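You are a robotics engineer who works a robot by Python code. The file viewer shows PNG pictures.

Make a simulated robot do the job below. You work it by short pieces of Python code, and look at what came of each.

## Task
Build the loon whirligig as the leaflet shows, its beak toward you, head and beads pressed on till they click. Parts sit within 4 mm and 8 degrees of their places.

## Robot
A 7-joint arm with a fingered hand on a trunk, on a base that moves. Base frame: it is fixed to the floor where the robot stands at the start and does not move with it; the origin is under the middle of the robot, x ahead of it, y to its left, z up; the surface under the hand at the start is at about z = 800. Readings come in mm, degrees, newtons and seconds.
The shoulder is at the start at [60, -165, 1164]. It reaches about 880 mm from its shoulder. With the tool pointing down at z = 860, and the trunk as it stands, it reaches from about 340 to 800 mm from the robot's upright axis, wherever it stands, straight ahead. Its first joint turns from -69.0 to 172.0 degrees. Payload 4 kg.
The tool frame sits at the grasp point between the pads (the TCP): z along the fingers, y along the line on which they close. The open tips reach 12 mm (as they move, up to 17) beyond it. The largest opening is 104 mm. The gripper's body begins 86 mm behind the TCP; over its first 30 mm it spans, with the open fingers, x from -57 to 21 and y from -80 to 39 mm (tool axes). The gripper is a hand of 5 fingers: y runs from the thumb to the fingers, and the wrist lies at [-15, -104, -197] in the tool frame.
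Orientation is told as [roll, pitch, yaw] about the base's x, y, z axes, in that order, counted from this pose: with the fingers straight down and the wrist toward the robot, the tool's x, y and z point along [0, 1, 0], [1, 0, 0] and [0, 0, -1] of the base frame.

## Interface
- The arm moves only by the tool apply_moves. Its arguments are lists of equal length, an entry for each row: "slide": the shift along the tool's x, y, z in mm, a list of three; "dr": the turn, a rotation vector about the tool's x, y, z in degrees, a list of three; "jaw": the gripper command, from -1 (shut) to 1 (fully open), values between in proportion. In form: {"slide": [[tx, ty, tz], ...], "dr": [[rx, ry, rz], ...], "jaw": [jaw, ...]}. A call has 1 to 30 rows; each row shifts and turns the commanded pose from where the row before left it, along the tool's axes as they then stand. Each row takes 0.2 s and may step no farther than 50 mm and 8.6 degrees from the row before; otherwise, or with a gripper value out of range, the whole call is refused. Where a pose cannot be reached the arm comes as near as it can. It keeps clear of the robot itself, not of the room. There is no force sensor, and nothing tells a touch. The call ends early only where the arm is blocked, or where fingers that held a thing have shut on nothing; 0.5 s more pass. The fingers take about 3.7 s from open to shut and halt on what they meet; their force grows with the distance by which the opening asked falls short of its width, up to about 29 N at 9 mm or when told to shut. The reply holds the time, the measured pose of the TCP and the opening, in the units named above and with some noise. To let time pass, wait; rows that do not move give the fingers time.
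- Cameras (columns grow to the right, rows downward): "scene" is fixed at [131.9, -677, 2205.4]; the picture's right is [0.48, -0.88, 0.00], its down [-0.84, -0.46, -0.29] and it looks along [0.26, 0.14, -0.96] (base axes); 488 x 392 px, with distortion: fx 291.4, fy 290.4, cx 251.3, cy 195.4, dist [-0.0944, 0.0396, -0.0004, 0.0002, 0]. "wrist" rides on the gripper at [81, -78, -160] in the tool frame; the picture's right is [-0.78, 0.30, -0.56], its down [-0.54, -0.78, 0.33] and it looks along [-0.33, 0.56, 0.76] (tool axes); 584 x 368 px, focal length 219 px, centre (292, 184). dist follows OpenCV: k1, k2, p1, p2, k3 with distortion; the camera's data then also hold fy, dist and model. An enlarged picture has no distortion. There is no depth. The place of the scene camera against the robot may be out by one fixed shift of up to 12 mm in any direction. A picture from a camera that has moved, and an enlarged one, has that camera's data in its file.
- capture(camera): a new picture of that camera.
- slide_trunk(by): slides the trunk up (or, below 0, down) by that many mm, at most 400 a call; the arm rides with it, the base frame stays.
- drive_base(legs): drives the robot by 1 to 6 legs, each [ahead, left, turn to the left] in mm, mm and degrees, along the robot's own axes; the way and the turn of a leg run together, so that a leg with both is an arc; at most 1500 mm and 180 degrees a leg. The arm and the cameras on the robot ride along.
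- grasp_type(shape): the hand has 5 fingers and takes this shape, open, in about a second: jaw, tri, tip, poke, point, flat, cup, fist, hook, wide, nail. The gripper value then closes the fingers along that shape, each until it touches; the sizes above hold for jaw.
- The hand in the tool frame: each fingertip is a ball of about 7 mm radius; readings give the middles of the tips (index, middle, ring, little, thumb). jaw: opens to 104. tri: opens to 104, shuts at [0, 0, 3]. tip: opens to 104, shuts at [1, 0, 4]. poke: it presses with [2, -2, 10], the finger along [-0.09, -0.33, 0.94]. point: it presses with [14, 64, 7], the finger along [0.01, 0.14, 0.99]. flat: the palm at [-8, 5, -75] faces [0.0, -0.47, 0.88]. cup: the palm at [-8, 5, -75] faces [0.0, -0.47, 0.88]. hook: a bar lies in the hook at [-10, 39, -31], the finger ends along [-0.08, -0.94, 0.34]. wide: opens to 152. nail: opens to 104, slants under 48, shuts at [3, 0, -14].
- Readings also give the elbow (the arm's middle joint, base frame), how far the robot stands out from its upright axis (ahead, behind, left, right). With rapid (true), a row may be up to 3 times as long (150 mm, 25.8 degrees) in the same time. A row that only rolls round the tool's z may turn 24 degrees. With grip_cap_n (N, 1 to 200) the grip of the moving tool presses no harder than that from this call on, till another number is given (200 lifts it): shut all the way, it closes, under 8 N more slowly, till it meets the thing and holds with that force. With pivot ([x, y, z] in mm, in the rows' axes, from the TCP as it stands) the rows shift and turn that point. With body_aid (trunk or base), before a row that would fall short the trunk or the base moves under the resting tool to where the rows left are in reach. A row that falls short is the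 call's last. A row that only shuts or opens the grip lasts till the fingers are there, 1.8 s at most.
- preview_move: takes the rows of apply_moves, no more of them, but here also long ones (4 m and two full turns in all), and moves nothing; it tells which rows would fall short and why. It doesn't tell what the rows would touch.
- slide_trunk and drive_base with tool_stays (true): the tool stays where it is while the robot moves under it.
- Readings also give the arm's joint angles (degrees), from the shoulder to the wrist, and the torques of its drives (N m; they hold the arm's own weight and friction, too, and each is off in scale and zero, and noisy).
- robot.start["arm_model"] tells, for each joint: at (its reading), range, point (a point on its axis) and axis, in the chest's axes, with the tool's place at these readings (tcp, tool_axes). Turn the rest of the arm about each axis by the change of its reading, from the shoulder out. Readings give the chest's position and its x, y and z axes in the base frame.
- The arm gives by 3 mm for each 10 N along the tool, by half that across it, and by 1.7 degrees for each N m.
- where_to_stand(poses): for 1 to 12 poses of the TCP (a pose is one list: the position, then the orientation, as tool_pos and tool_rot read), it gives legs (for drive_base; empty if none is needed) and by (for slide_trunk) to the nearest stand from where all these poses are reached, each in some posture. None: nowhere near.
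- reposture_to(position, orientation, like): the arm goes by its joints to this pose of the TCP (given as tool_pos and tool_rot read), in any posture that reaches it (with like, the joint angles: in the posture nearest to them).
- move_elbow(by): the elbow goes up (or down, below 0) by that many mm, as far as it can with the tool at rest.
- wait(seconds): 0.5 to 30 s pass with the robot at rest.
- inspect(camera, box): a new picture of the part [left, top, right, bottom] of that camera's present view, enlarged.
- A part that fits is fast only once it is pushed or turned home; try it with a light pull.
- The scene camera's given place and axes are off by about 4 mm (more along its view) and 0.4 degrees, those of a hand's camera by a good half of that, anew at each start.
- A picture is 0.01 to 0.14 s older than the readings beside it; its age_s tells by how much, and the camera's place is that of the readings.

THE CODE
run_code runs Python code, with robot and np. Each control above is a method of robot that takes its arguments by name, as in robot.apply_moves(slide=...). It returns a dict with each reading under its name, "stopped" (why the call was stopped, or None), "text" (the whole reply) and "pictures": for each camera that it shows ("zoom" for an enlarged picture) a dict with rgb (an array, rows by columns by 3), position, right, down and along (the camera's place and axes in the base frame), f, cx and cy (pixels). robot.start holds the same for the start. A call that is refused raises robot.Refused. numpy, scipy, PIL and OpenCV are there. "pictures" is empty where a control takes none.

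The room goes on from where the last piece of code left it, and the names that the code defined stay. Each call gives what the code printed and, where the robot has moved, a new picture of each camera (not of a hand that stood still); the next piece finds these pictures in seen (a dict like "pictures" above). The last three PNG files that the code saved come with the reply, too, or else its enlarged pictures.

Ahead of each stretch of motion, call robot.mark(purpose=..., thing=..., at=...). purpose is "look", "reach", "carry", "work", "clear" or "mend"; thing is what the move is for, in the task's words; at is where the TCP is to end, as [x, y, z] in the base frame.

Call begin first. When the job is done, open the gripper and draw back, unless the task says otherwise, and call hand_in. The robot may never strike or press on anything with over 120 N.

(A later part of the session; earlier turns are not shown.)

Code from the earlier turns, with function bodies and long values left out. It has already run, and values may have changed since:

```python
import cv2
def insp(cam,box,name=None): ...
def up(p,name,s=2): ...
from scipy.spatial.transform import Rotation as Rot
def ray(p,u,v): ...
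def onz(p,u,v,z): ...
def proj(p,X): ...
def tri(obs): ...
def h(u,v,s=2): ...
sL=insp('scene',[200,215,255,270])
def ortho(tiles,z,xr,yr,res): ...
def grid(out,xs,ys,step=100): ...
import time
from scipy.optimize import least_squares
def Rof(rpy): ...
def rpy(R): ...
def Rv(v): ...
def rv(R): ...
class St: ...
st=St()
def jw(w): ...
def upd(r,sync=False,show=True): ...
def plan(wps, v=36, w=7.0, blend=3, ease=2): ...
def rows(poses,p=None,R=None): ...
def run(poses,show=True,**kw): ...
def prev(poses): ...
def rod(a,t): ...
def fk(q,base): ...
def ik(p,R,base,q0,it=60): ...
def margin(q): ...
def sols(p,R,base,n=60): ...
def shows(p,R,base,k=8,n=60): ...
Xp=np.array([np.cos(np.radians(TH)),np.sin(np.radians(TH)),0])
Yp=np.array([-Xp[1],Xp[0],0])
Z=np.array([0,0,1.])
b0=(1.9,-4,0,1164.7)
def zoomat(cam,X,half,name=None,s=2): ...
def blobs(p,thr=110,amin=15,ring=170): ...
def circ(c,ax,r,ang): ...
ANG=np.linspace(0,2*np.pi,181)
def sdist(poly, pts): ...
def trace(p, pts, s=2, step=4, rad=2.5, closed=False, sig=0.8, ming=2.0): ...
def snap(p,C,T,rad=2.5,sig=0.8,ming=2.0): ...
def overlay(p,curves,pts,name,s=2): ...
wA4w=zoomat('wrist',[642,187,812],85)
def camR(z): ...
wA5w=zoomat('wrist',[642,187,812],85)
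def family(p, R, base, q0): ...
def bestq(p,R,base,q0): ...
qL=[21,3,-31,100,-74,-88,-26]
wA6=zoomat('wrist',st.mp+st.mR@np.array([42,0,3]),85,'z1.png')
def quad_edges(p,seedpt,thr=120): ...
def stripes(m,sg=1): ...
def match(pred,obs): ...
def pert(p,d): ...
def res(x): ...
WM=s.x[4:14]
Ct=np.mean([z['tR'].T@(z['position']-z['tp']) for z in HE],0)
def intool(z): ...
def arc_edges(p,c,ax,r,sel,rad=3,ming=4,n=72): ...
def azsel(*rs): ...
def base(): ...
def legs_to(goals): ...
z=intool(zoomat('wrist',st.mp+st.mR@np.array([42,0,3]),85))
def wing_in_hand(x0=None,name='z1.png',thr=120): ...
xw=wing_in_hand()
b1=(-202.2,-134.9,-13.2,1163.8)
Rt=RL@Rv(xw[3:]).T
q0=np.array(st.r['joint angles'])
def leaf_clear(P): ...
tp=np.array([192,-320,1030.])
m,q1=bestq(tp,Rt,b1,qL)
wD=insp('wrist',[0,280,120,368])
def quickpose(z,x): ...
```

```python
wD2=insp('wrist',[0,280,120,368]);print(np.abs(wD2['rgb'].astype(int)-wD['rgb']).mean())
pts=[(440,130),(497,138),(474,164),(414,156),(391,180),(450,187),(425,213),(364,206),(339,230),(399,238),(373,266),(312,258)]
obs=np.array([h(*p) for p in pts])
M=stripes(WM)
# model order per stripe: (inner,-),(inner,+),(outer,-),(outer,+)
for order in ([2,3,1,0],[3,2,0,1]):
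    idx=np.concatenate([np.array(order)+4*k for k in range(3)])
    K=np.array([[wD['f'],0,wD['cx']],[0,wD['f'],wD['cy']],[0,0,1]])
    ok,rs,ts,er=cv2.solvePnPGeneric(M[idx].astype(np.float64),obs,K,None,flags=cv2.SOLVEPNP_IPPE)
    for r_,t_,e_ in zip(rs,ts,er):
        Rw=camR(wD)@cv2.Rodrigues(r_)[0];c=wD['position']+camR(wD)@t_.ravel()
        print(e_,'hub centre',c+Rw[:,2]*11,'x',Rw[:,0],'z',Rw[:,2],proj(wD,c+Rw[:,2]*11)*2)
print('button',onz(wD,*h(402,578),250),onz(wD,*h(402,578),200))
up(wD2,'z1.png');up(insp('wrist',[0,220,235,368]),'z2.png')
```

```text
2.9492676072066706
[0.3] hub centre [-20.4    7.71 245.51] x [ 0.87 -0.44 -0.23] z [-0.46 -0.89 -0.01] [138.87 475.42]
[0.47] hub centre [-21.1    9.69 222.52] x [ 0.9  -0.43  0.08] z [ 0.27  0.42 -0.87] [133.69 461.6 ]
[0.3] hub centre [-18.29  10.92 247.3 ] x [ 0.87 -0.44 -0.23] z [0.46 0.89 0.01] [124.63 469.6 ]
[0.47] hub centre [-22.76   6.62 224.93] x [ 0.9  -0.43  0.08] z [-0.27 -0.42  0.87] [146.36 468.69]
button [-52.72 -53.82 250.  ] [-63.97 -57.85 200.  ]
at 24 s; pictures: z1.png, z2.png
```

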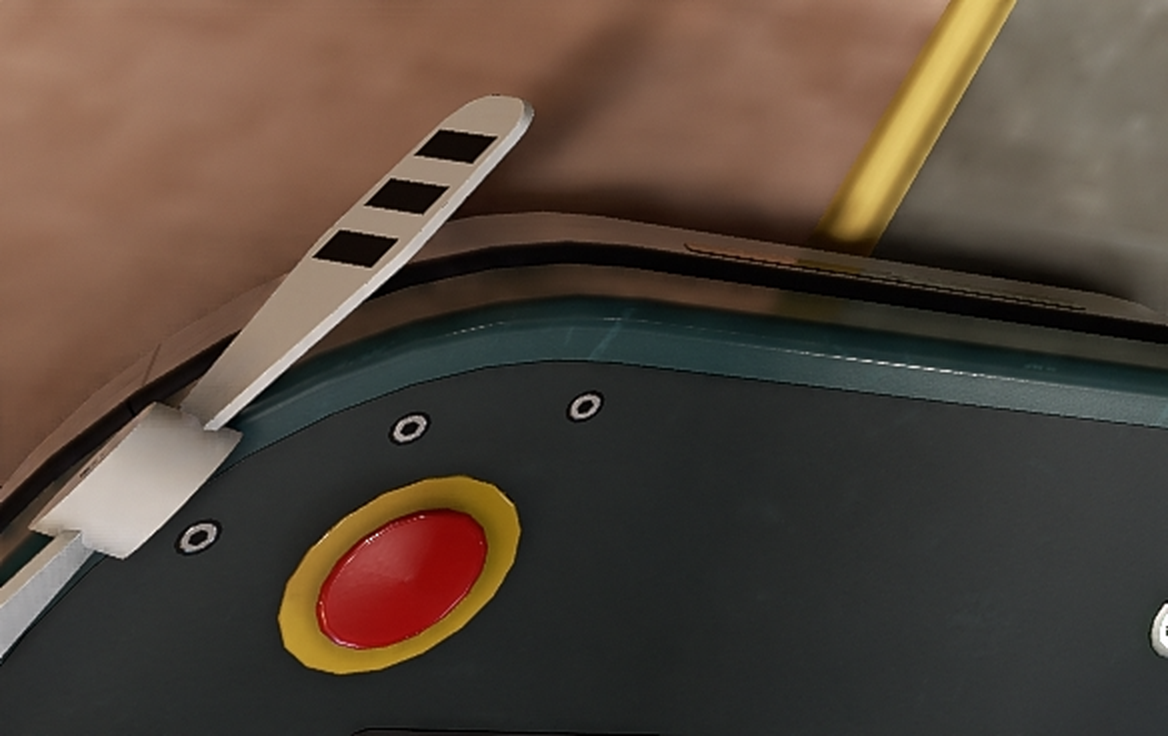

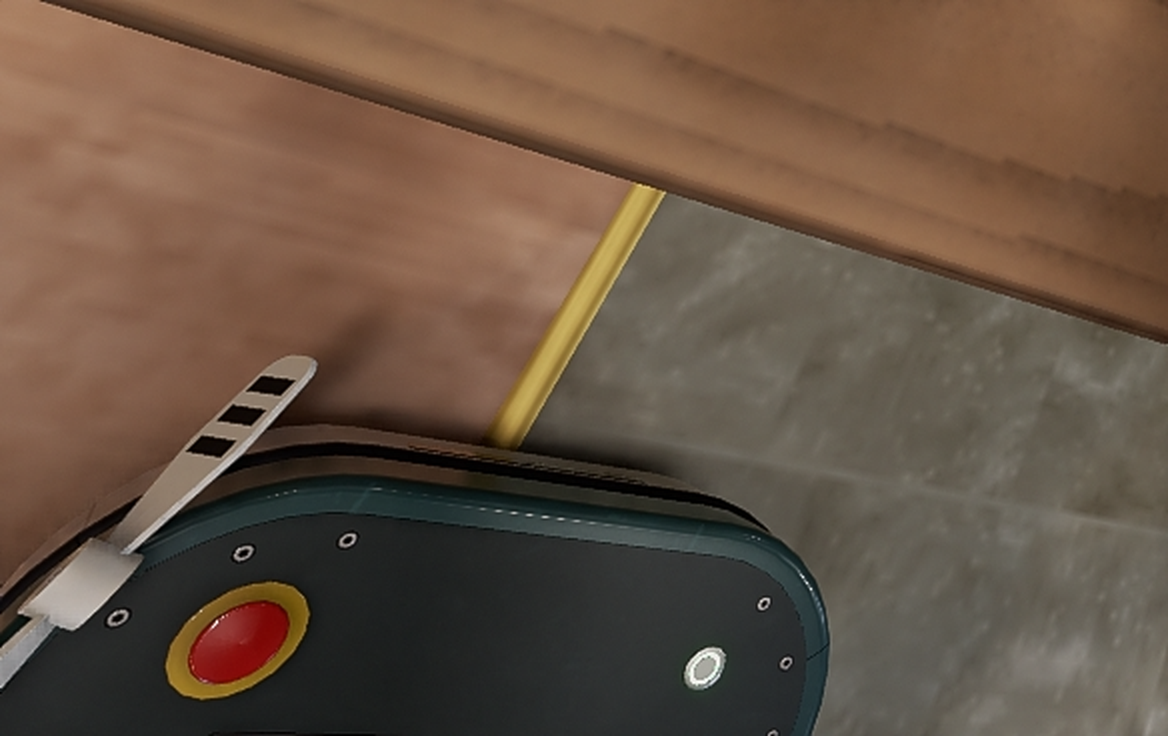

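```python
b1=(-200.7,-136.1,-13.16,1164.)
def toR(P,b=b1):
    a=np.radians(b[2]);d=np.array(P,float)-[b[0],b[1],0];return np.stack([d[...,0]*np.cos(a)+d[...,1]*np.sin(a),-d[...,0]*np.sin(a)+d[...,1]*np.cos(a),d[...,2]],-1)
def toW(P,b=b1):
    a=np.radians(b[2]);P=np.array(P,float);return np.array([b[0]+P[0]*np.cos(a)-P[1]*np.sin(a),b[1]+P[0]*np.sin(a)+P[1]*np.cos(a),P[2]])
W1=robot.capture(camera='wrist')['pictures']['wrist']
print('table edge in robot frame',toR(onz(W1,8,218,797)),toR(onz(W1,235,285,797)),toR(onz(W1,400,336,797)))
hubD=np.array([-20,9,246.]);print(toR(hubD))
for zt in (1000,900,800):
    print(zt);
    for q in sols(hubD+[0,0,8],Rof([0,0,63]),(*b1[:3],zt),80)[:7]: print(np.round(q),round(margin(q)),np.round(toR(fk(q,(*b1[:3],zt))[2][3])))
r=robot.where_to_stand(poses=[[-20,9,255,0,0,63]]);print(r['text'])
up(zoomat('wrist',st.mp,40),'z1.png');up(zoomat('scene',st.mp+[0,0,30],22),'z2.png')
```

```text
table edge in robot frame [326.05 267.91 797.  ] [328.25  13.83 797.  ] [ 327.64 -663.2   797.  ]
[142.92 182.43 246.  ]
1000
[  13.    3. -101.   55.  -16.  -17.   42.] 26 [ 132. -159.  668.]
[  0.   2. -75.  55.   5. -16.  -5.] 25 [  66. -157.  660.]
[ -1.   2. -73.  55.   7. -16. -10.] 25 [  60. -155.  660.]
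[ -2.   1. -69.  55.  10. -16. -16.] 24 [  52. -152.  660.]
[ -4.   1. -65.  55.  13. -17. -24.] 24 [  41. -147.  661.]
[ -7.  -1. -60.  55.  17. -18. -33.] 22 [  29. -141.  662.]
[-10.  -3. -52.  55.  21. -19. -45.] 20 [  13. -130.  664.]
900
[  7.  13. -87.  85.  -0. -36.  13.] 36 [  99. -220.  567.]
[  1.  12. -79.  85.   2. -36.   4.] 35 [  71. -216.  565.]
[  1.  12. -78.  85.   2. -36.   2.] 35 [  67. -215.  564.]
[ -2.  12. -75.  85.   3. -36.  -2.] 35 [  53. -212.  564.]
[  21.   12. -106.   85.   -5.  -37.   38.] 35 [ 174. -211.  584.]
[  27.   10. -114.   85.   -7.  -37.   49.] 33 [ 203. -200.  595.]
[-11.   8. -62.  85.   6. -37. -19.] 31 [   4. -193.  566.]
800
[  22.   16. -101.  106.    1.  -53.   30.] 38 [ 182. -237.  492.]
[ 19.  17. -97. 106.   1. -53.  26.] 38 [ 163. -240.  486.]
[  30.   14. -110.  106.    1.  -53.   41.] 37 [ 223. -225.  509.]
[ -7.  14. -70. 106.   3. -54.  -7.] 37 [  27. -225.  467.]
[-16.   9. -60. 106.   3. -54. -21.] 32 [ -27. -200.  473.]
[  36.   11. -116.  106.    0.  -53.   49.] 31 [ 250. -212.  523.]
[-21.   6. -54. 106.   3. -55. -28.] 29 [ -54. -182.  480.]
legs: [[-75.0, 0.0, 0.0]]
by: -300.0
at 24 s; pictures: scene, wrist, z1.png, z2.png
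```

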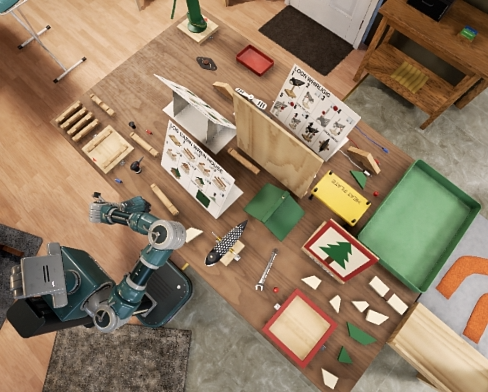

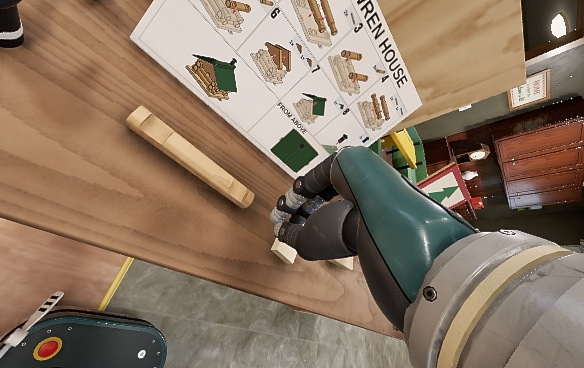

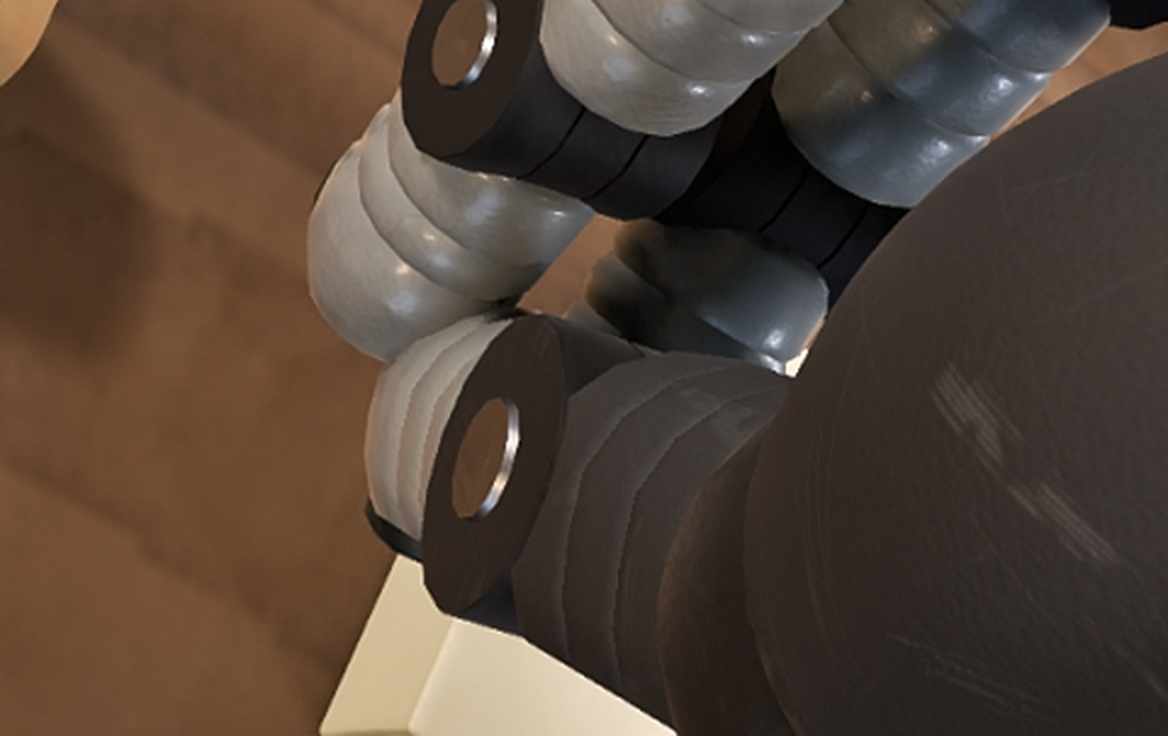

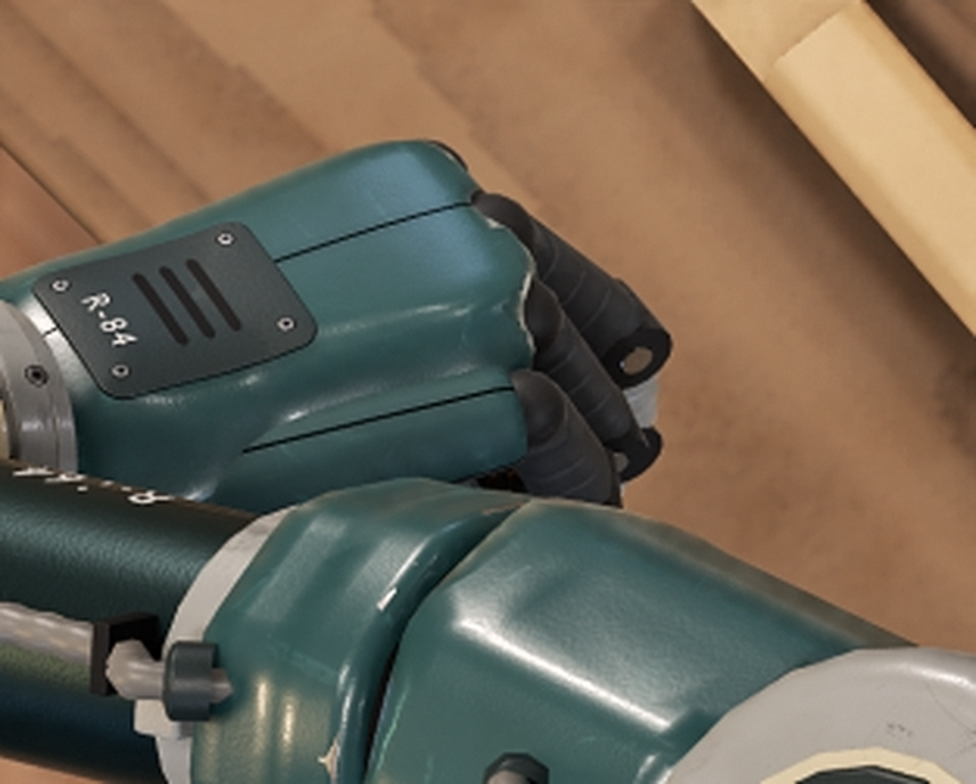

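```python
def wts(p,R):
    r=robot.where_to_stand(poses=[[float(x) for x in list(p)+list(rpy(R))]]);return r['text'].replace('\n',' ')
t0=time.time()
for z_ in (245,255,265,280,300,350,450):
    print(z_,wts([-20,9,z_],Rof([0,0,63])))
for tx,ty in ((0,15),(0,-15),(0,30),(0,-30),(20,0),(-20,0),(40,0),(-40,0)):
    R_=Rof([0,0,63])@Rv([tx,ty,0]);print(tx,ty,'wrist',np.round(toR(np.array([-20,9,255])+R_@[-15,-104,-197])),wts([-20,9,255],R_))
print(time.time()-t0)
```

```text
245 legs: [[-75.0, 0.0, 0.0]] by: -300.0
255 legs: [[-75.0, 0.0, 0.0]] by: -300.0
265 legs: [] by: -300.0
280 legs: [] by: -300.0
300 legs: [] by: -200.0
350 legs: [] by: -200.0
450 legs: [] by: -100.0
0 15 wrist [182.  66. 441.] legs: [[-75.0, 0.0, 0.0]] by: -300.0
0 -15 wrist [ 83.  90. 449.] legs: [[0.0, -75.0, 0.0]] by: -300.0
0 30 wrist [226.  55. 418.] legs: [[0.0, -75.0, 0.0]] by: -400.0
0 -30 wrist [ 35. 102. 433.] legs: [[-75.0, 0.0, 0.0]] by: -300.0
20 0 wrist [150. 149. 476.] legs: [[-75.0, 0.0, 0.0]] by: -300.0
-20 0 wrist [118.  19. 405.] legs: [[0.0, -75.0, 0.0]] by: -300.0
40 0 wrist [169. 224. 473.] legs: [[-75.0, 0.0, 0.0]] by: -400.0
-40 0 wrist [108. -21. 339.] legs: [[0.0, -75.0, 0.0]] by: -400.0
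1.690382719039917
at 24 s; pictures: scene, wrist
```

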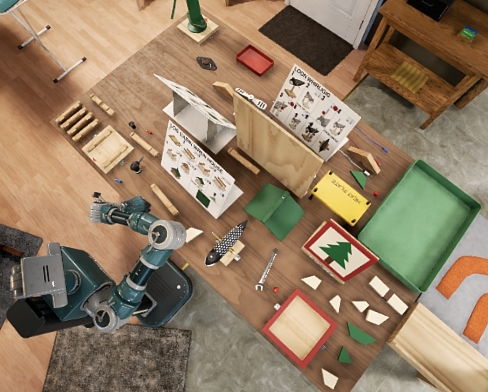

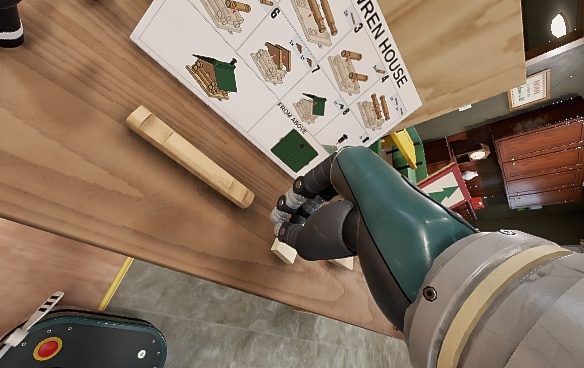

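```python
SOFF=np.array([10,2,0.])
def sc(z):
    q=dict(z);q['position']=z['position']+SOFF;return q
wLed=insp('wrist',[100,320,180,368]);up(wLed,'z1.png')
sLed=insp('scene',[158,270,198,302]);up(sLed,'z2.png')
def zmin(xy,R):
    lo,hi=150,300
    for i in range(7):
        m=(lo+hi)/2
        if 'legs: []' in wts([*xy,m],R): hi=m
        else: lo=m
    return hi
for P in ([143,182],[143,100],[143,215],[200,170],[230,163],[143,245]):
    print(P,zmin(toW([*P,0])[:2],Rof([0,0,63])))
wD3=insp('wrist',[0,286,75,360]);up(wD3,'z3.png')
```

```text
[143, 182] 255.46875
[143, 100] 256.640625
[143, 215] 239.0625
[200, 170] 226.171875
[230, 163] 151.171875
[143, 245] 151.171875
at 24 s; pictures: scene, wrist, z1.png, z2.png, z3.png
```

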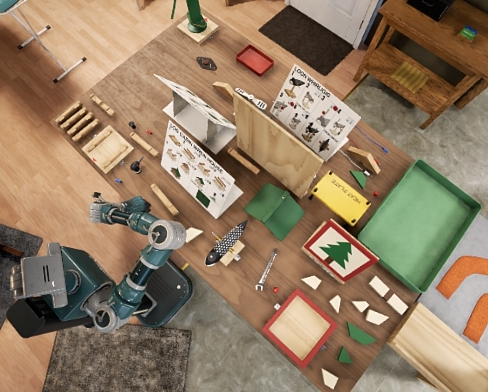

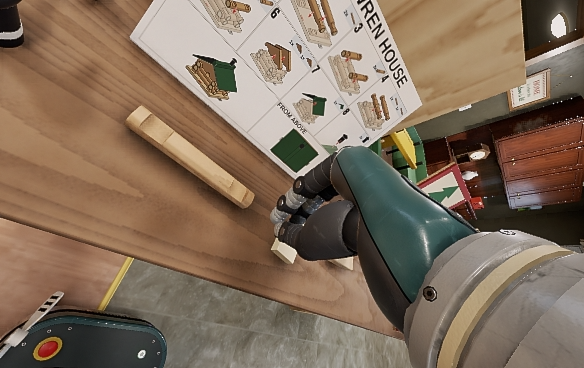

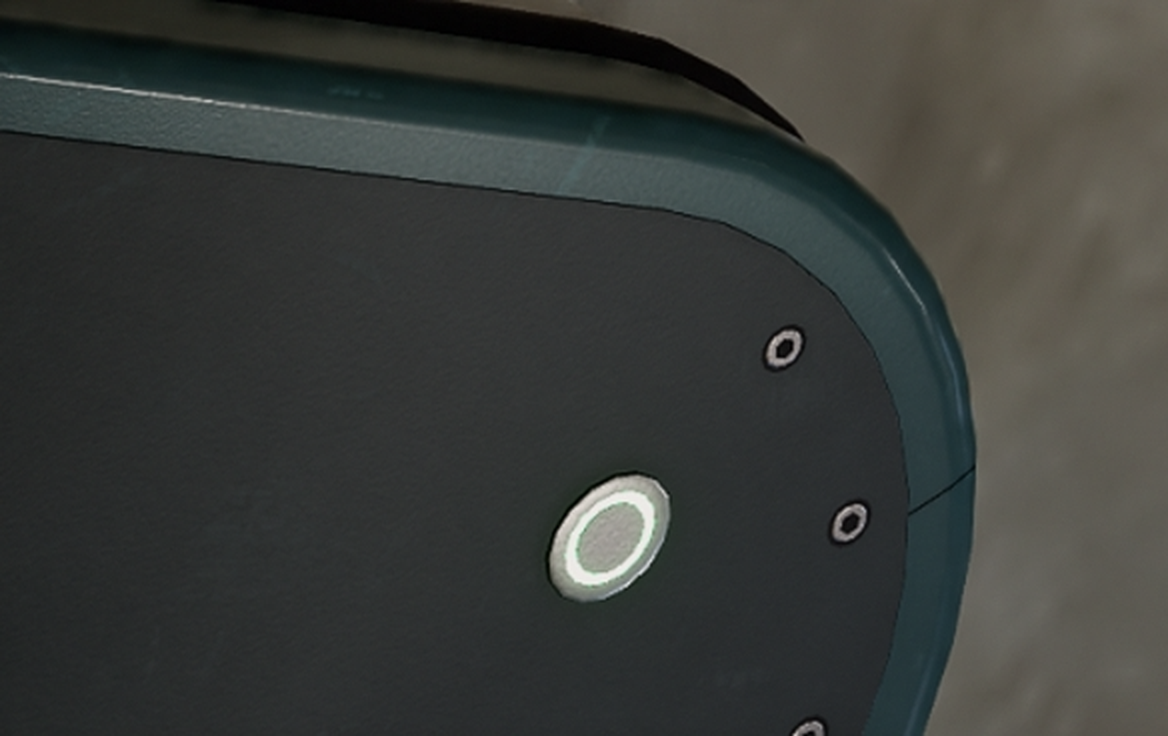

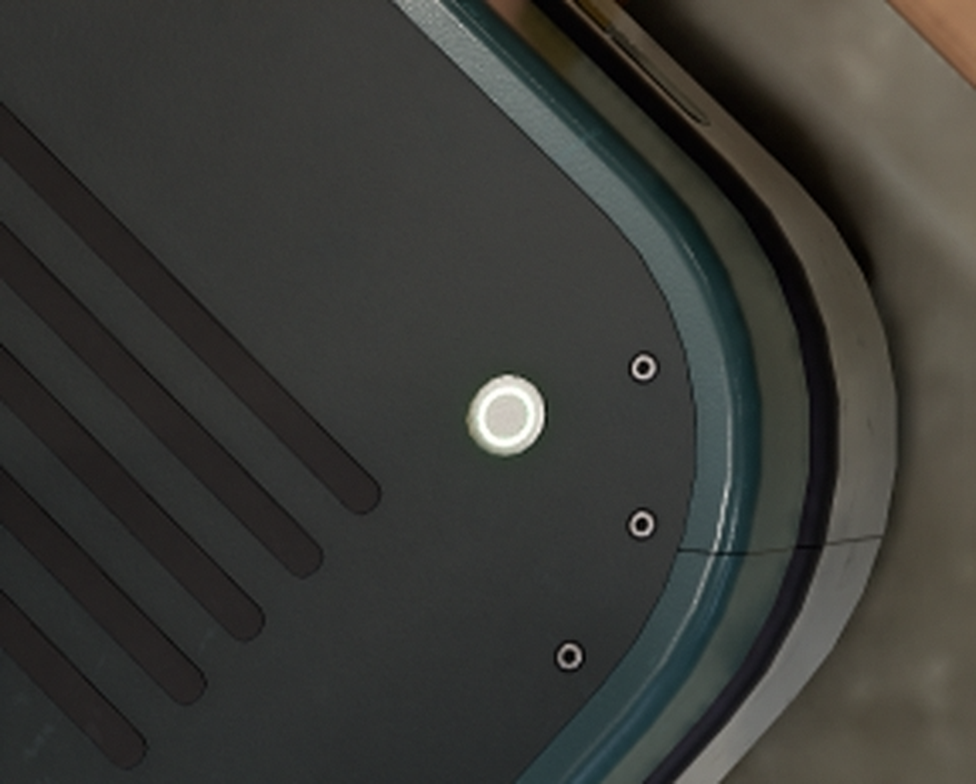

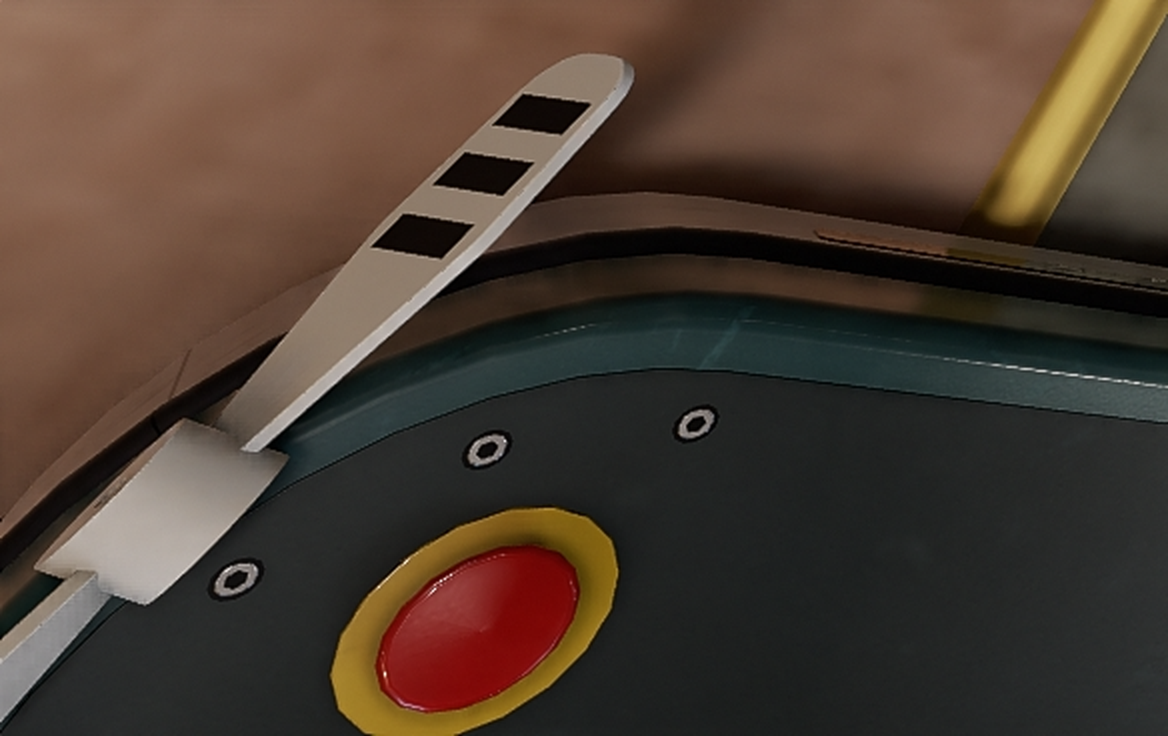

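```python
for a,b in (((610,537),(506,414)),((784,348),(644,367)),((849,522),(642,523))):
    X,e=tri([(wLed,*h(*a)),(sc(sLed),*h(*b))]);print(X,e,toR(X))
for z_ in (210,220,230,240):
    print(z_,toR(onz(wD3,*h(695,424),z_)),toR(onz(wLed,*h(784,348),z_)),toR(onz(wD3,*h(486,449),z_)),toR(onz(wLed,*h(849,522),z_)))
obs=np.vstack([quad_edges(wD3,h(*s_),70) for s_ in ((541,114),(483,174),(422,236))])
Rw0=Rot.from_matrix(np.array([[0.87,-0.44,-0.23],np.cross([-0.46,-0.89,-0.01],[0.87,-0.44,-0.23]),[-0.46,-0.89,-0.01]]).T).as_matrix()
e1=trace(wD3,[(285,462),(255,512),(215,555),(175,588),(150,602)],rad=2);e2=trace(wD3,[(178,424),(130,472),(85,516),(42,560)],rad=2)
def res(x):
    Rw=Rv(x[3:])@Rw0;c=x[:3];ax=Rw[:,2]
    return np.r_[match(proj(wD3,c-11*ax+stripes(WM)@Rw.T),obs)/.4,sdist(proj(wD3,circ(c-11*ax,ax,14.96,ANG)),e1),sdist(proj(wD3,circ(c+11*ax,ax,14.96,ANG)),e2)]
s=least_squares(res,[-20.4,7.7,245.5,0,0,0],loss='soft_l1');print(s.x,np.std(s.fun),np.sqrt(np.diag(np.linalg.inv(s.jac.T@s.jac))));print(Rv(s.x[3:])@Rw0,toR(s.x[:3]))
cD=s.x[:3];RD=Rv(s.x[3:])@Rw0
overlay(wD3,[circ(cD+k*11*RD[:,2],RD[:,2],15,ANG) for k in (-1,1)],[obs,e1,e2],'z1.png')
```

```text
[-106.48 -270.73  235.71] [1.92, 1.92] [ 122.4  -109.64  235.71]
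[ -77.85 -297.05  233.34] [1.91, 1.91] [ 156.26 -128.76  233.34]
[-112.86 -318.83  233.15] [1.97, 1.97] [ 127.14 -157.93  233.15]
210 [163.77  90.72 210.  ] [ 154.47 -138.03  210.  ] [153.83 129.06 210.  ] [ 124.68 -167.92  210.  ]
220 [165.26  92.21 220.  ] [ 156.07 -134.02  220.  ] [155.44 130.13 220.  ] [ 126.61 -163.58  220.  ]
230 [166.76  93.71 230.  ] [ 157.67 -130.01  230.  ] [157.05 131.2  230.  ] [ 128.54 -159.23  230.  ]
240 [168.25  95.2  240.  ] [ 159.27 -125.99  240.  ] [158.65 132.27 240.  ] [ 130.46 -154.89  240.  ]
[-30.75  -8.91 203.01  25.33 -12.64   7.14] 29.375173495492348 [0.58 0.38 5.63 1.3  0.82 0.62]
[[ 0.96  0.03 -0.29]
 [-0.23 -0.51 -0.83]
 [-0.18  0.86 -0.48]] [136.52 162.54 203.01]
at 24 s; pictures: z1.png
```

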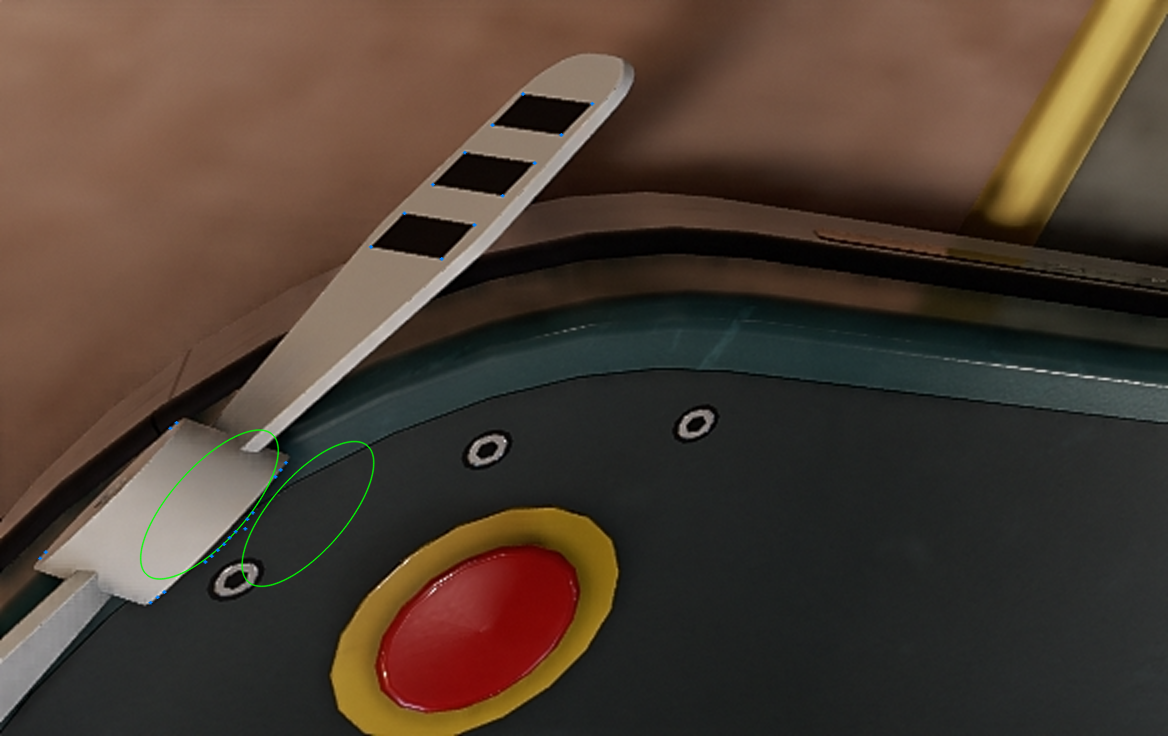

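```python
# how well does a least-motion IK predict the controller's posture?
def track(ps,q,b):
    out=[]
    for p_,R_,j_ in ps:
        q,e=ik(p_,R_,b,q);out.append((q,e))
    return out
sv=(st.p.copy(),st.R.copy(),st.j)
st.p=np.array([627.5,148.4,814.5]);st.R=Rof([0,0,-20.3])
print(track(plan([([620,165,930],None,None),([420,110,1010],Rof([0,0,-5]),None)],v=32),[74.1,-5.3,-93.6,61.0,39.2,-81.6,94.2],b0)[-1],'true [101.1, 10.0, -90.9, 118.4, 65.8, -100.2, 111.1]')
st.p=np.array([500,120,1160.]);st.R=Rof([0,0,-19])
print(track(plan([([606,143,1000],Rof([0,0,-20.3]),None),([626,146,875],None,None)]),[121.5,5.4,-91.3,90.9,85.0,-99.5,100.9],b0)[-1],'true [81.4, -3.5, -94.1, 66.5, 46.1, -85.4, 94.8]')
st.p,st.R,st.j=sv
HAND=[([0,0,0],18),([0,35,-40],25),([0,-35,-40],25),([-35,15,-60],30),([-15,-10,-100],48),([-15,-50,-140],48),([81,-78,-165],40),([40,-85,-175],30)]
def spheres(q,b):
    t,Q,pts,_=fk(q,b)
    S=[(t+Q@np.array(c,float),r) for c,r in HAND]
    for a in np.linspace(0,1,6): S+=[(pts[3]+(pts[5]-pts[3])*a,72-12*a),(pts[1]+(pts[3]-pts[1])*a,70)]
    return S
def table_clear(q,b):
    m=1e9
    for c,r in spheres(q,b):
        dx=max(0,163-c@Xp);dz=max(0,c[2]-797,680-c[2]);m=min(m,np.hypot(dx,dz)-r)
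    return m
q0=np.array(st.r['joint angles'])
Qs=np.array([q0,[75,12,-90,125,45,-50,60],[30,25,-85,125,10,-30,20],[7,13,-87,88,0,-38,13]],float)
wp=[]
for i in range(3):
    for a in (1/3,2/3,1):
        q=Qs[i]+(Qs[i+1]-Qs[i])*a;t,Q,pts,_=fk(q,b1);wp.append((t,Q,None));print(np.round(toR(t)),np.round(toR(pts[5])),np.round(toR(pts[3])),np.round(rpy(Q)),round(table_clear(q,b1)))
ps=plan(wp)
for q,e in track(ps,q0,b1)[::2]: print(np.round(q),round(e,1),np.round(toR(fk(q,b1)[2][3])),round(table_clear(q,b1)))
prev(ps);
```

```text
(array([  87.1 ,    9.16,  -79.72,  118.4 ,   55.77, -112.28,  103.75]), np.float64(0.0003812693704713853)) true [101.1, 10.0, -90.9, 118.4, 65.8, -100.2, 111.1]
(array([  92.46,   -6.41, -111.76,   65.25,   63.44,  -74.66,  101.28]), np.float64(0.001173103154137844)) true [81.4, -3.5, -94.1, 66.5, 46.1, -85.4, 94.8]
[336. 164. 943.] [ 271.  129. 1155.] [ 397. -161. 1201.] [-1.  9.  7.] 128
[301. 216. 936.] [ 278.  110. 1131.] [ 397. -187. 1138.] [12.  4. 33.] 123
[275. 253. 952.] [ 281.   90. 1104.] [ 384. -213. 1078.] [ 17. -14.  53.] 146
[275. 254. 918.] [ 278.   71. 1047.] [ 347. -238.  999.] [ 14. -24.  58.] 114
[266. 246. 878.] [258.  51. 989.] [ 290. -263.  936.] [  7. -32.  63.] 72
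[244. 229. 835.] [221.  30. 934.] [ 219. -288.  892.] [ -4. -36.  70.] 73
[237. 230. 728.] [209.  54. 863.] [ 184. -265.  865.] [ -2. -25.  65.] 31
[201. 217. 625.] [178.  72. 794.] [ 144. -243.  845.] [ -1. -13.  63.] 63
[139. 192. 536.] [130.  84. 731.] [ 101. -219.  832.] [ 0. -1. 64.] 133
[ 107.   -0.  -99.  120.   74. -104.  118.] 0.0 [ 385. -140. 1259.] 164
[104.   1. -98. 121.  70. -96. 112.] 0.0 [ 390. -148. 1244.] 149
[100.   3. -98. 122.  66. -86. 103.] 0.0 [ 394. -159. 1222.] 133
[ 97.   5. -98. 123.  62. -76.  95.] 0.0 [ 397. -170. 1202.] 125
[ 93.   7. -98. 124.  57. -66.  87.] 0.0 [ 398. -182. 1182.] 124
[ 90.   9. -98. 125.  50. -55.  80.] 0.0 [ 398. -194. 1163.] 131
[ 86.  11. -99. 126.  41. -45.  74.] 0.0 [ 395. -208. 1139.] 137
[  76.   15. -102.  126.   21.  -37.   70.] 0.0 [ 381. -230. 1079.] 112
[  60.   20. -105.  125.   -4.  -34.   65.] 0.0 [ 339. -260.  998.] 76
[  50.   21. -108.  121.  -16.  -33.   62.] 0.0 [ 303. -266.  952.] 51
[  46.   18. -111.  113.  -16.  -35.   62.] 0.0 [ 291. -247.  931.] 36
[  42.   14. -115.  105.  -14.  -37.   61.] 0.0 [ 278. -226.  912.] 48
[  38.   10. -119.   97.  -11.  -39.   61.] 0.0 [ 261. -204.  894.] 44
[  35.    7. -122.   90.   -8.  -40.   60.] 0.0 [ 243. -185.  879.] 46
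28 every row is in reach
fingertips at the last pose, as now bent (base frame): [[-28.0, 27.0, 532.0], [-12.0, 19.0, 532.0], [-2.0, 2.0, 597.0], [8.0, -4.0, 602.0], [-23.0, 15.0, 533.0]]
at 24 s; pictures: scene, wrist
```

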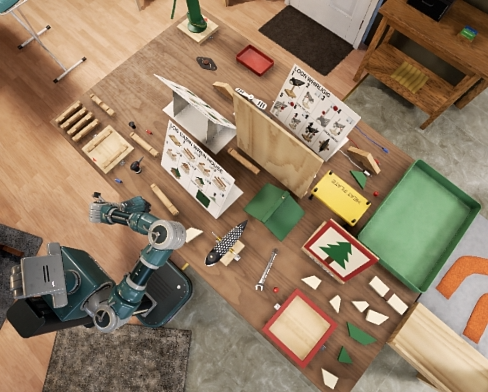

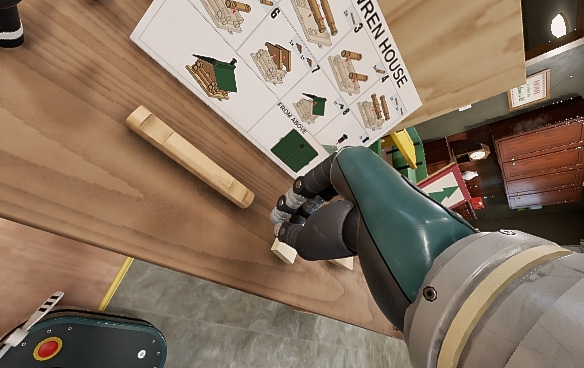

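```python
robot.mark(purpose='mend',thing='fallen wing',at=[-20,9,257])
wps=[(toW([300,210,945]),Rof([8,0,33]),jw(30)),(toW([262,248,915]),Rof([12,-24,58]),jw(48)),(toW([228,229,835]),Rof([-3,-32,68]),None)]
ps=plan(wps);prev(ps);run(ps,grip_cap_n=6);
```

```text
18 every row is in reach
fingertips at the last pose, as now bent (base frame): [[67.0, 44.0, 834.0], [83.0, 36.0, 834.0], [79.0, -8.0, 885.0], [87.0, -16.0, 889.0], [72.0, 33.0, 830.0]]
time_s: 27.8
tool_pos: [85.5, 38.9, 863.1]
tool_rot: [2.4, -29.5, 64.4]
grip_width: 47.4
shape: tri
fingertips: [[8.7, 31.4, 4.5], [-8.4, 30.8, 3.6], [-24.2, -7.2, -55.0], [-35.7, -7.7, -62.1], [-1.3, -30.7, 2.9]]
joint angles: [69.4, 14.9, -113.2, 128.6, -7.3, -41.8, 77.5]
joint torques: [10.66, -1.51, 6.4, 3.8, -0.58, 0.32, -0.03]
elbow: [101.7, -444.6, 1035.3]
joints allow a turn about the tool's z of: [40.0, -260.0]
trunk travel left (down, up): [-659.0, 251.0]
robot x, y, heading: [-204.2, -133.1, -13.2]
stands out: [450.0, 240.0, 277.0, 311.0]
chest position: [-203.6, -134.1, 1163.8]
chest axes: [[0.9738, -0.2275, -0.0014], [0.2275, 0.9738, 0.0007], [0.0012, -0.001, 1.0]]
stopped in row 18: the arm was blocked; the commanded pose is now the measured one
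stopped stopped in row 18: the arm was blocked; the commanded pose is now the measured one cmd [ 73.45  34.98 835.  ] err [12.05  3.92 28.1 ] [-0.41  5.25 -0.84]
STOPPED stopped in row 18: the arm was blocked; the commanded pose is now the measured one
at 28 s; pictures: scene, wrist
```

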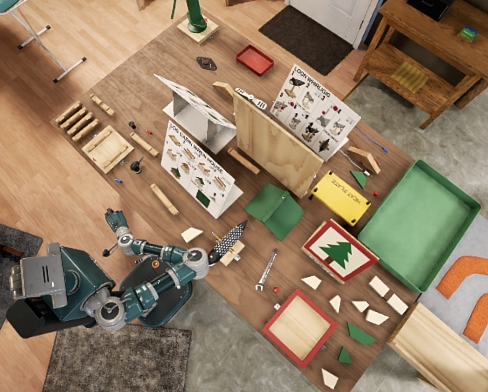

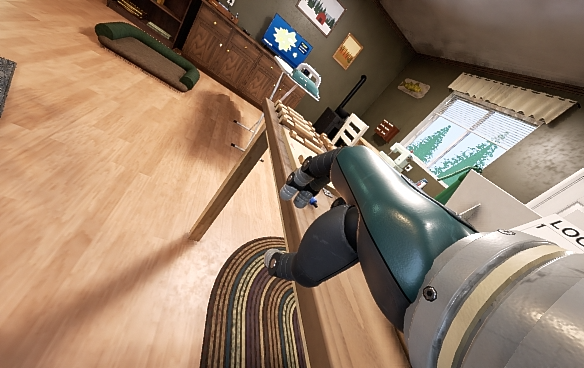

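```python
st.p=st.mp.copy();st.R=st.mR.copy()
def run(poses,show=True,**kw):
    for i in range(0,len(poses),30):
        ch=poses[i:i+30]
        r=robot.apply_moves(**rows(ch),**kw)
        st.p,st.R,st.j=np.array(ch[-1][0]),ch[-1][1],ch[-1][2]
        upd(r,show=show and (i+30>=len(poses) or bool(r['stopped'])))
        if r['stopped']:
            print('STOPPED',r['stopped']);st.p=st.mp.copy();st.R=st.mR.copy();break
    return r
sL2=insp('scene',[200,215,255,270]);up(sL2,'z1.png')
a=cv2.cvtColor(sL['rgb'],cv2.COLOR_RGB2GRAY)[20:230,200:400].astype(np.float32);b=cv2.cvtColor(sL2['rgb'],cv2.COLOR_RGB2GRAY)[20:230,200:400].astype(np.float32)
print(cv2.phaseCorrelate(a,b))
up(insp('wrist',[180,30,480,220]),'z2.png')
sD=zoomat('scene',[-30,7,246],22,'z3.png')
W2=seen['wrist']
```

```text
((0.0004453974812861361, -0.011297209296657229), 0.9954445828552599)
at 28 s; pictures: z1.png, z2.png, z3.png
```

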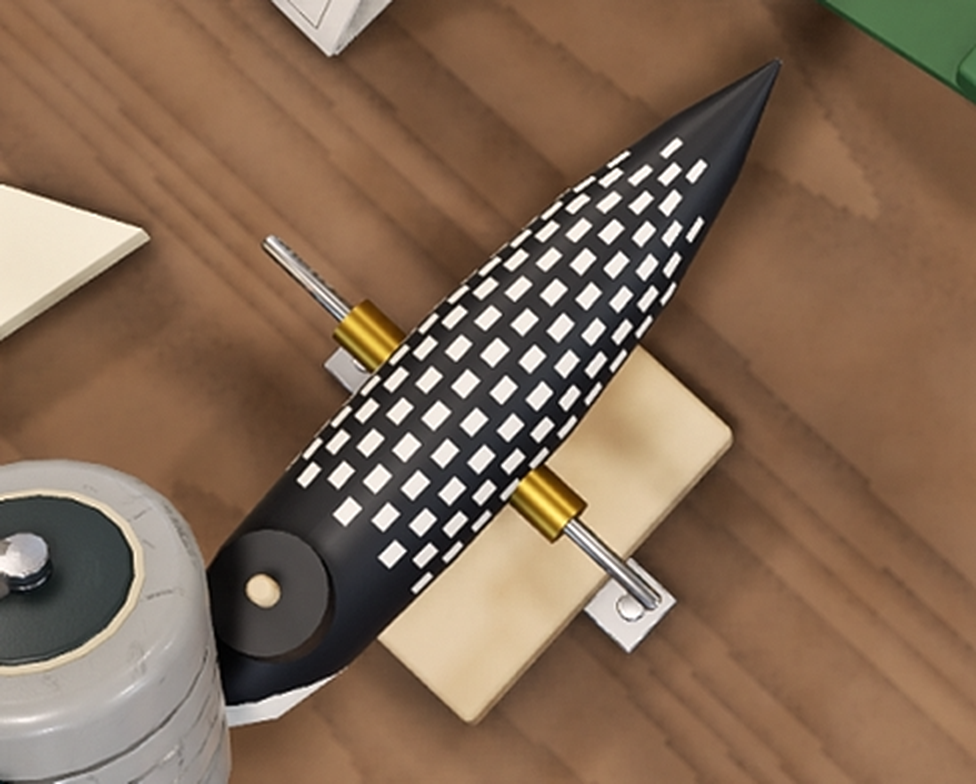

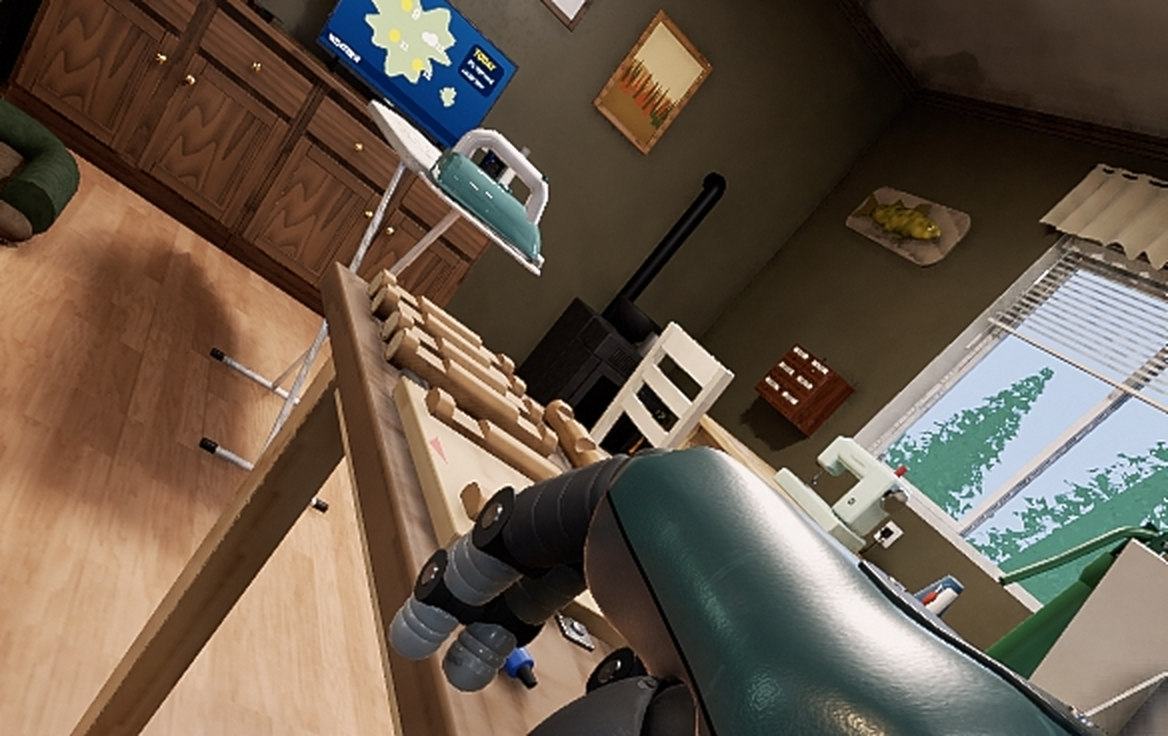

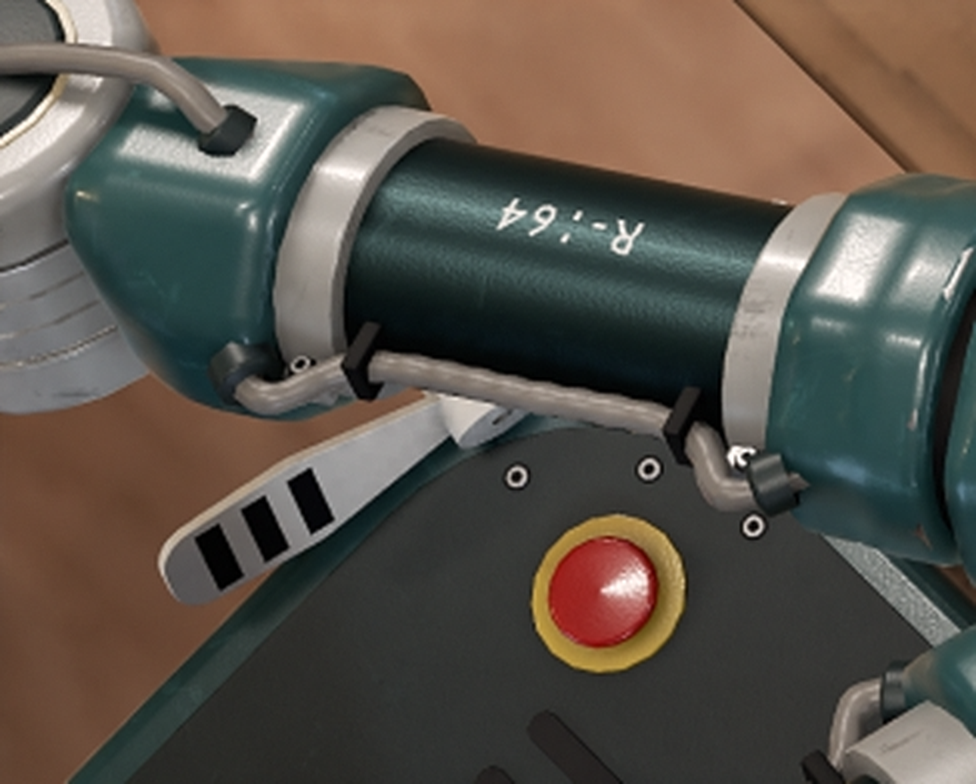

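```python
from scipy.spatial import cKDTree
OB={}
def quad(a,b,c,d,n=15):
    a,b,c,d=map(lambda x:np.array(x,float),(a,b,c,d))
    nu=int(np.linalg.norm(b-a)/n)+2;nv=int(np.linalg.norm(d-a)/n)+2
    return np.array([(a+(b-a)*u)*(1-v)+(d+(c-d)*u)*v for u in np.linspace(0,1,nu) for v in np.linspace(0,1,nv)])
def box(c,lx,ly,z0,z1):
    c=np.array([c[0],c[1],0.]);K=[c+Xp*lx/2*i+Yp*ly/2*j for i,j in ((1,1),(1,-1),(-1,-1),(-1,1))]
    return np.vstack([quad(*[k+Z*z1 for k in K])]+[quad(K[i]+Z*z0,K[i-1]+Z*z0,K[i-1]+Z*z1,K[i]+Z*z1) for i in range(4)])
LC=np.array([230,-500,955.])
OB['loon']=np.vstack([circ(LC+Xp*s_,Xp,32*np.sqrt(max(0,1-((s_+5)/(105 if s_<-5 else 155))**2)),ANG[::10]) for s_ in range(-110,151,8)]+[circ(LC-74*Xp+Z*z_,Z,18 if z_<50 else 5,ANG[::15]) for z_ in range(20,66,8)]+[box(LC,110,100,797,818)]+[np.array([LC-Z*k for k in range(0,150,8)])])
OB['axle']=np.array([LC+Yp*k for k in range(-82,83,4)])
OB['cabin']=quad([330,-373,797],[425,37,797],[572,-10,1068],[479,-412,1068])
OB['pumpleaf']=np.vstack([quad([808,-235,797],[902,172,797],[760,204,1068],[664,-200,1068]),quad([715,130,797],[880,92,797],[780,115,1000],[770,118,1000])])
OB['board']=box([680,-482],24,442,797,1256)
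OB['loonleaf']=quad([1000,-322,797],[873,-724,797],[1012,-768,1065],[1142,-368,1065])
OB['head']=box([380,117],100,40,797,876)
OB['roof']=box([510,-605],200,250,797,900)
OB['sample']=box([450,-975],170,260,797,1000)
OB['heat']=box([690,-862],150,255,797,915)
OB['gableL']=box([975,-45],24,200,797,880);OB['gableR']=box([965,-893],24,200,797,880)
OB['pump']=np.vstack([box([1325,365],200,200,797,830),box([1325,365],130,130,797,1200),box([1290,400],160,330,900,1300)])
def mk(): 
    global TREES;TREES={k:cKDTree(v) for k,v in OB.items()}
mk()
def tclear(c):
    dx=max(0,163-c@Xp,c@Xp-1345);dy=max(0,c@Yp-822,-1260-c@Yp);dz=max(0,c[2]-796,680-c[2]);return np.sqrt(dx*dx+dy*dy+dz*dz)
def clear(q,b,held=()):
    S=spheres(q,b);t,Q,_,_=fk(q,b);S+=[(t+Q@np.array(c,float),r) for c,r in held]
    C=np.array([s[0] for s in S]);r=np.array([s[1] for s in S])
    D={k:T.query(C)[0]-r for k,T in TREES.items()};D['table']=np.array([tclear(c) for c in C])-r
    out=[]
    for nm,sl in (('hand',slice(0,8)),('arm',slice(8,20)),('held',slice(20,None))):
        if len(r[sl]):
            k=min(D,key=lambda k:D[k][sl].min());out.append(f'{nm}:{k} {D[k][sl].min():.0f}')
    return ' | '.join(out)
def bnow():
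    c=st.r['chest position'];a=np.array(st.r['chest axes'])[0];return (c[0],c[1],float(np.degrees(np.arctan2(a[1],a[0]))),c[2])
def qnow(): return np.array(st.r['joint angles'])
print('now',clear(qnow(),bnow()))
for dz in (100,):
    B=list(bnow());B[3]+=dz
    F=family(st.mp+Z*dz,st.mR,B,qnow())
    for q in sorted(F,key=lambda q:-q[0]):
        if q[0]<80: print(np.round(q),np.round(toR(fk(q,B)[2][3])),clear(q,B))
```

```text
now hand:table 94 | arm:loon -6
[  75.   13. -118.  129.  -12.  -43.   88.] [ 378. -218. 1171.] hand:table 171 | arm:loon 94
[  69.   16. -113.  129.   -8.  -41.   78.] [ 364. -234. 1140.] hand:table 171 | arm:loon 68
[  63.   18. -108.  129.   -3.  -41.   68.] [ 347. -246. 1111.] hand:table 171 | arm:loon 51
[  57.   19. -103.  129.    2.  -41.   58.] [ 327. -255. 1082.] hand:table 171 | arm:loon 45
[ 50.  20. -97. 129.   7. -41.  48.] [ 305. -261. 1056.] hand:table 171 | arm:loon 48
[ 44.  21. -91. 129.  12. -42.  38.] [ 280. -263. 1030.] hand:table 171 | arm:loon 62
[ 37.  21. -85. 129.  16. -44.  28.] [ 252. -262. 1006.] hand:table 171 | arm:loon 77
[ 30.  20. -79. 129.  20. -46.  19.] [ 222. -258.  984.] hand:table 171 | arm:loon 101
[ 23.  18. -73. 129.  23. -49.  10.] [ 189. -249.  964.] hand:table 171 | arm:loon 132
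[ 16.  16. -67. 129.  25. -52.   0.] [ 153. -235.  947.] hand:table 171 | arm:table 159
[  9.  12. -61. 129.  27. -56.  -9.] [ 115. -216.  934.] hand:table 171 | arm:table 182
[  2.   8. -55. 129.  29. -60. -17.] [  77. -192.  926.] hand:table 171 | arm:table 205
[ -5.   3. -50. 129.  29. -64. -26.] [  38. -163.  924.] hand:table 171 | arm:table 222
[-12.  -3. -45. 129.  29. -68. -35.] [   2. -129.  929.] hand:table 171 | arm:table 233
[-18.  -9. -41. 129.  28. -73. -44.] [-31. -92. 942.] hand:table 171 | arm:table 240
[-23. -16. -37. 129.  26. -77. -52.] [-58. -53. 962.] hand:table 171 | arm:table 246
at 28 s; pictures: none, as the robot has not moved
```

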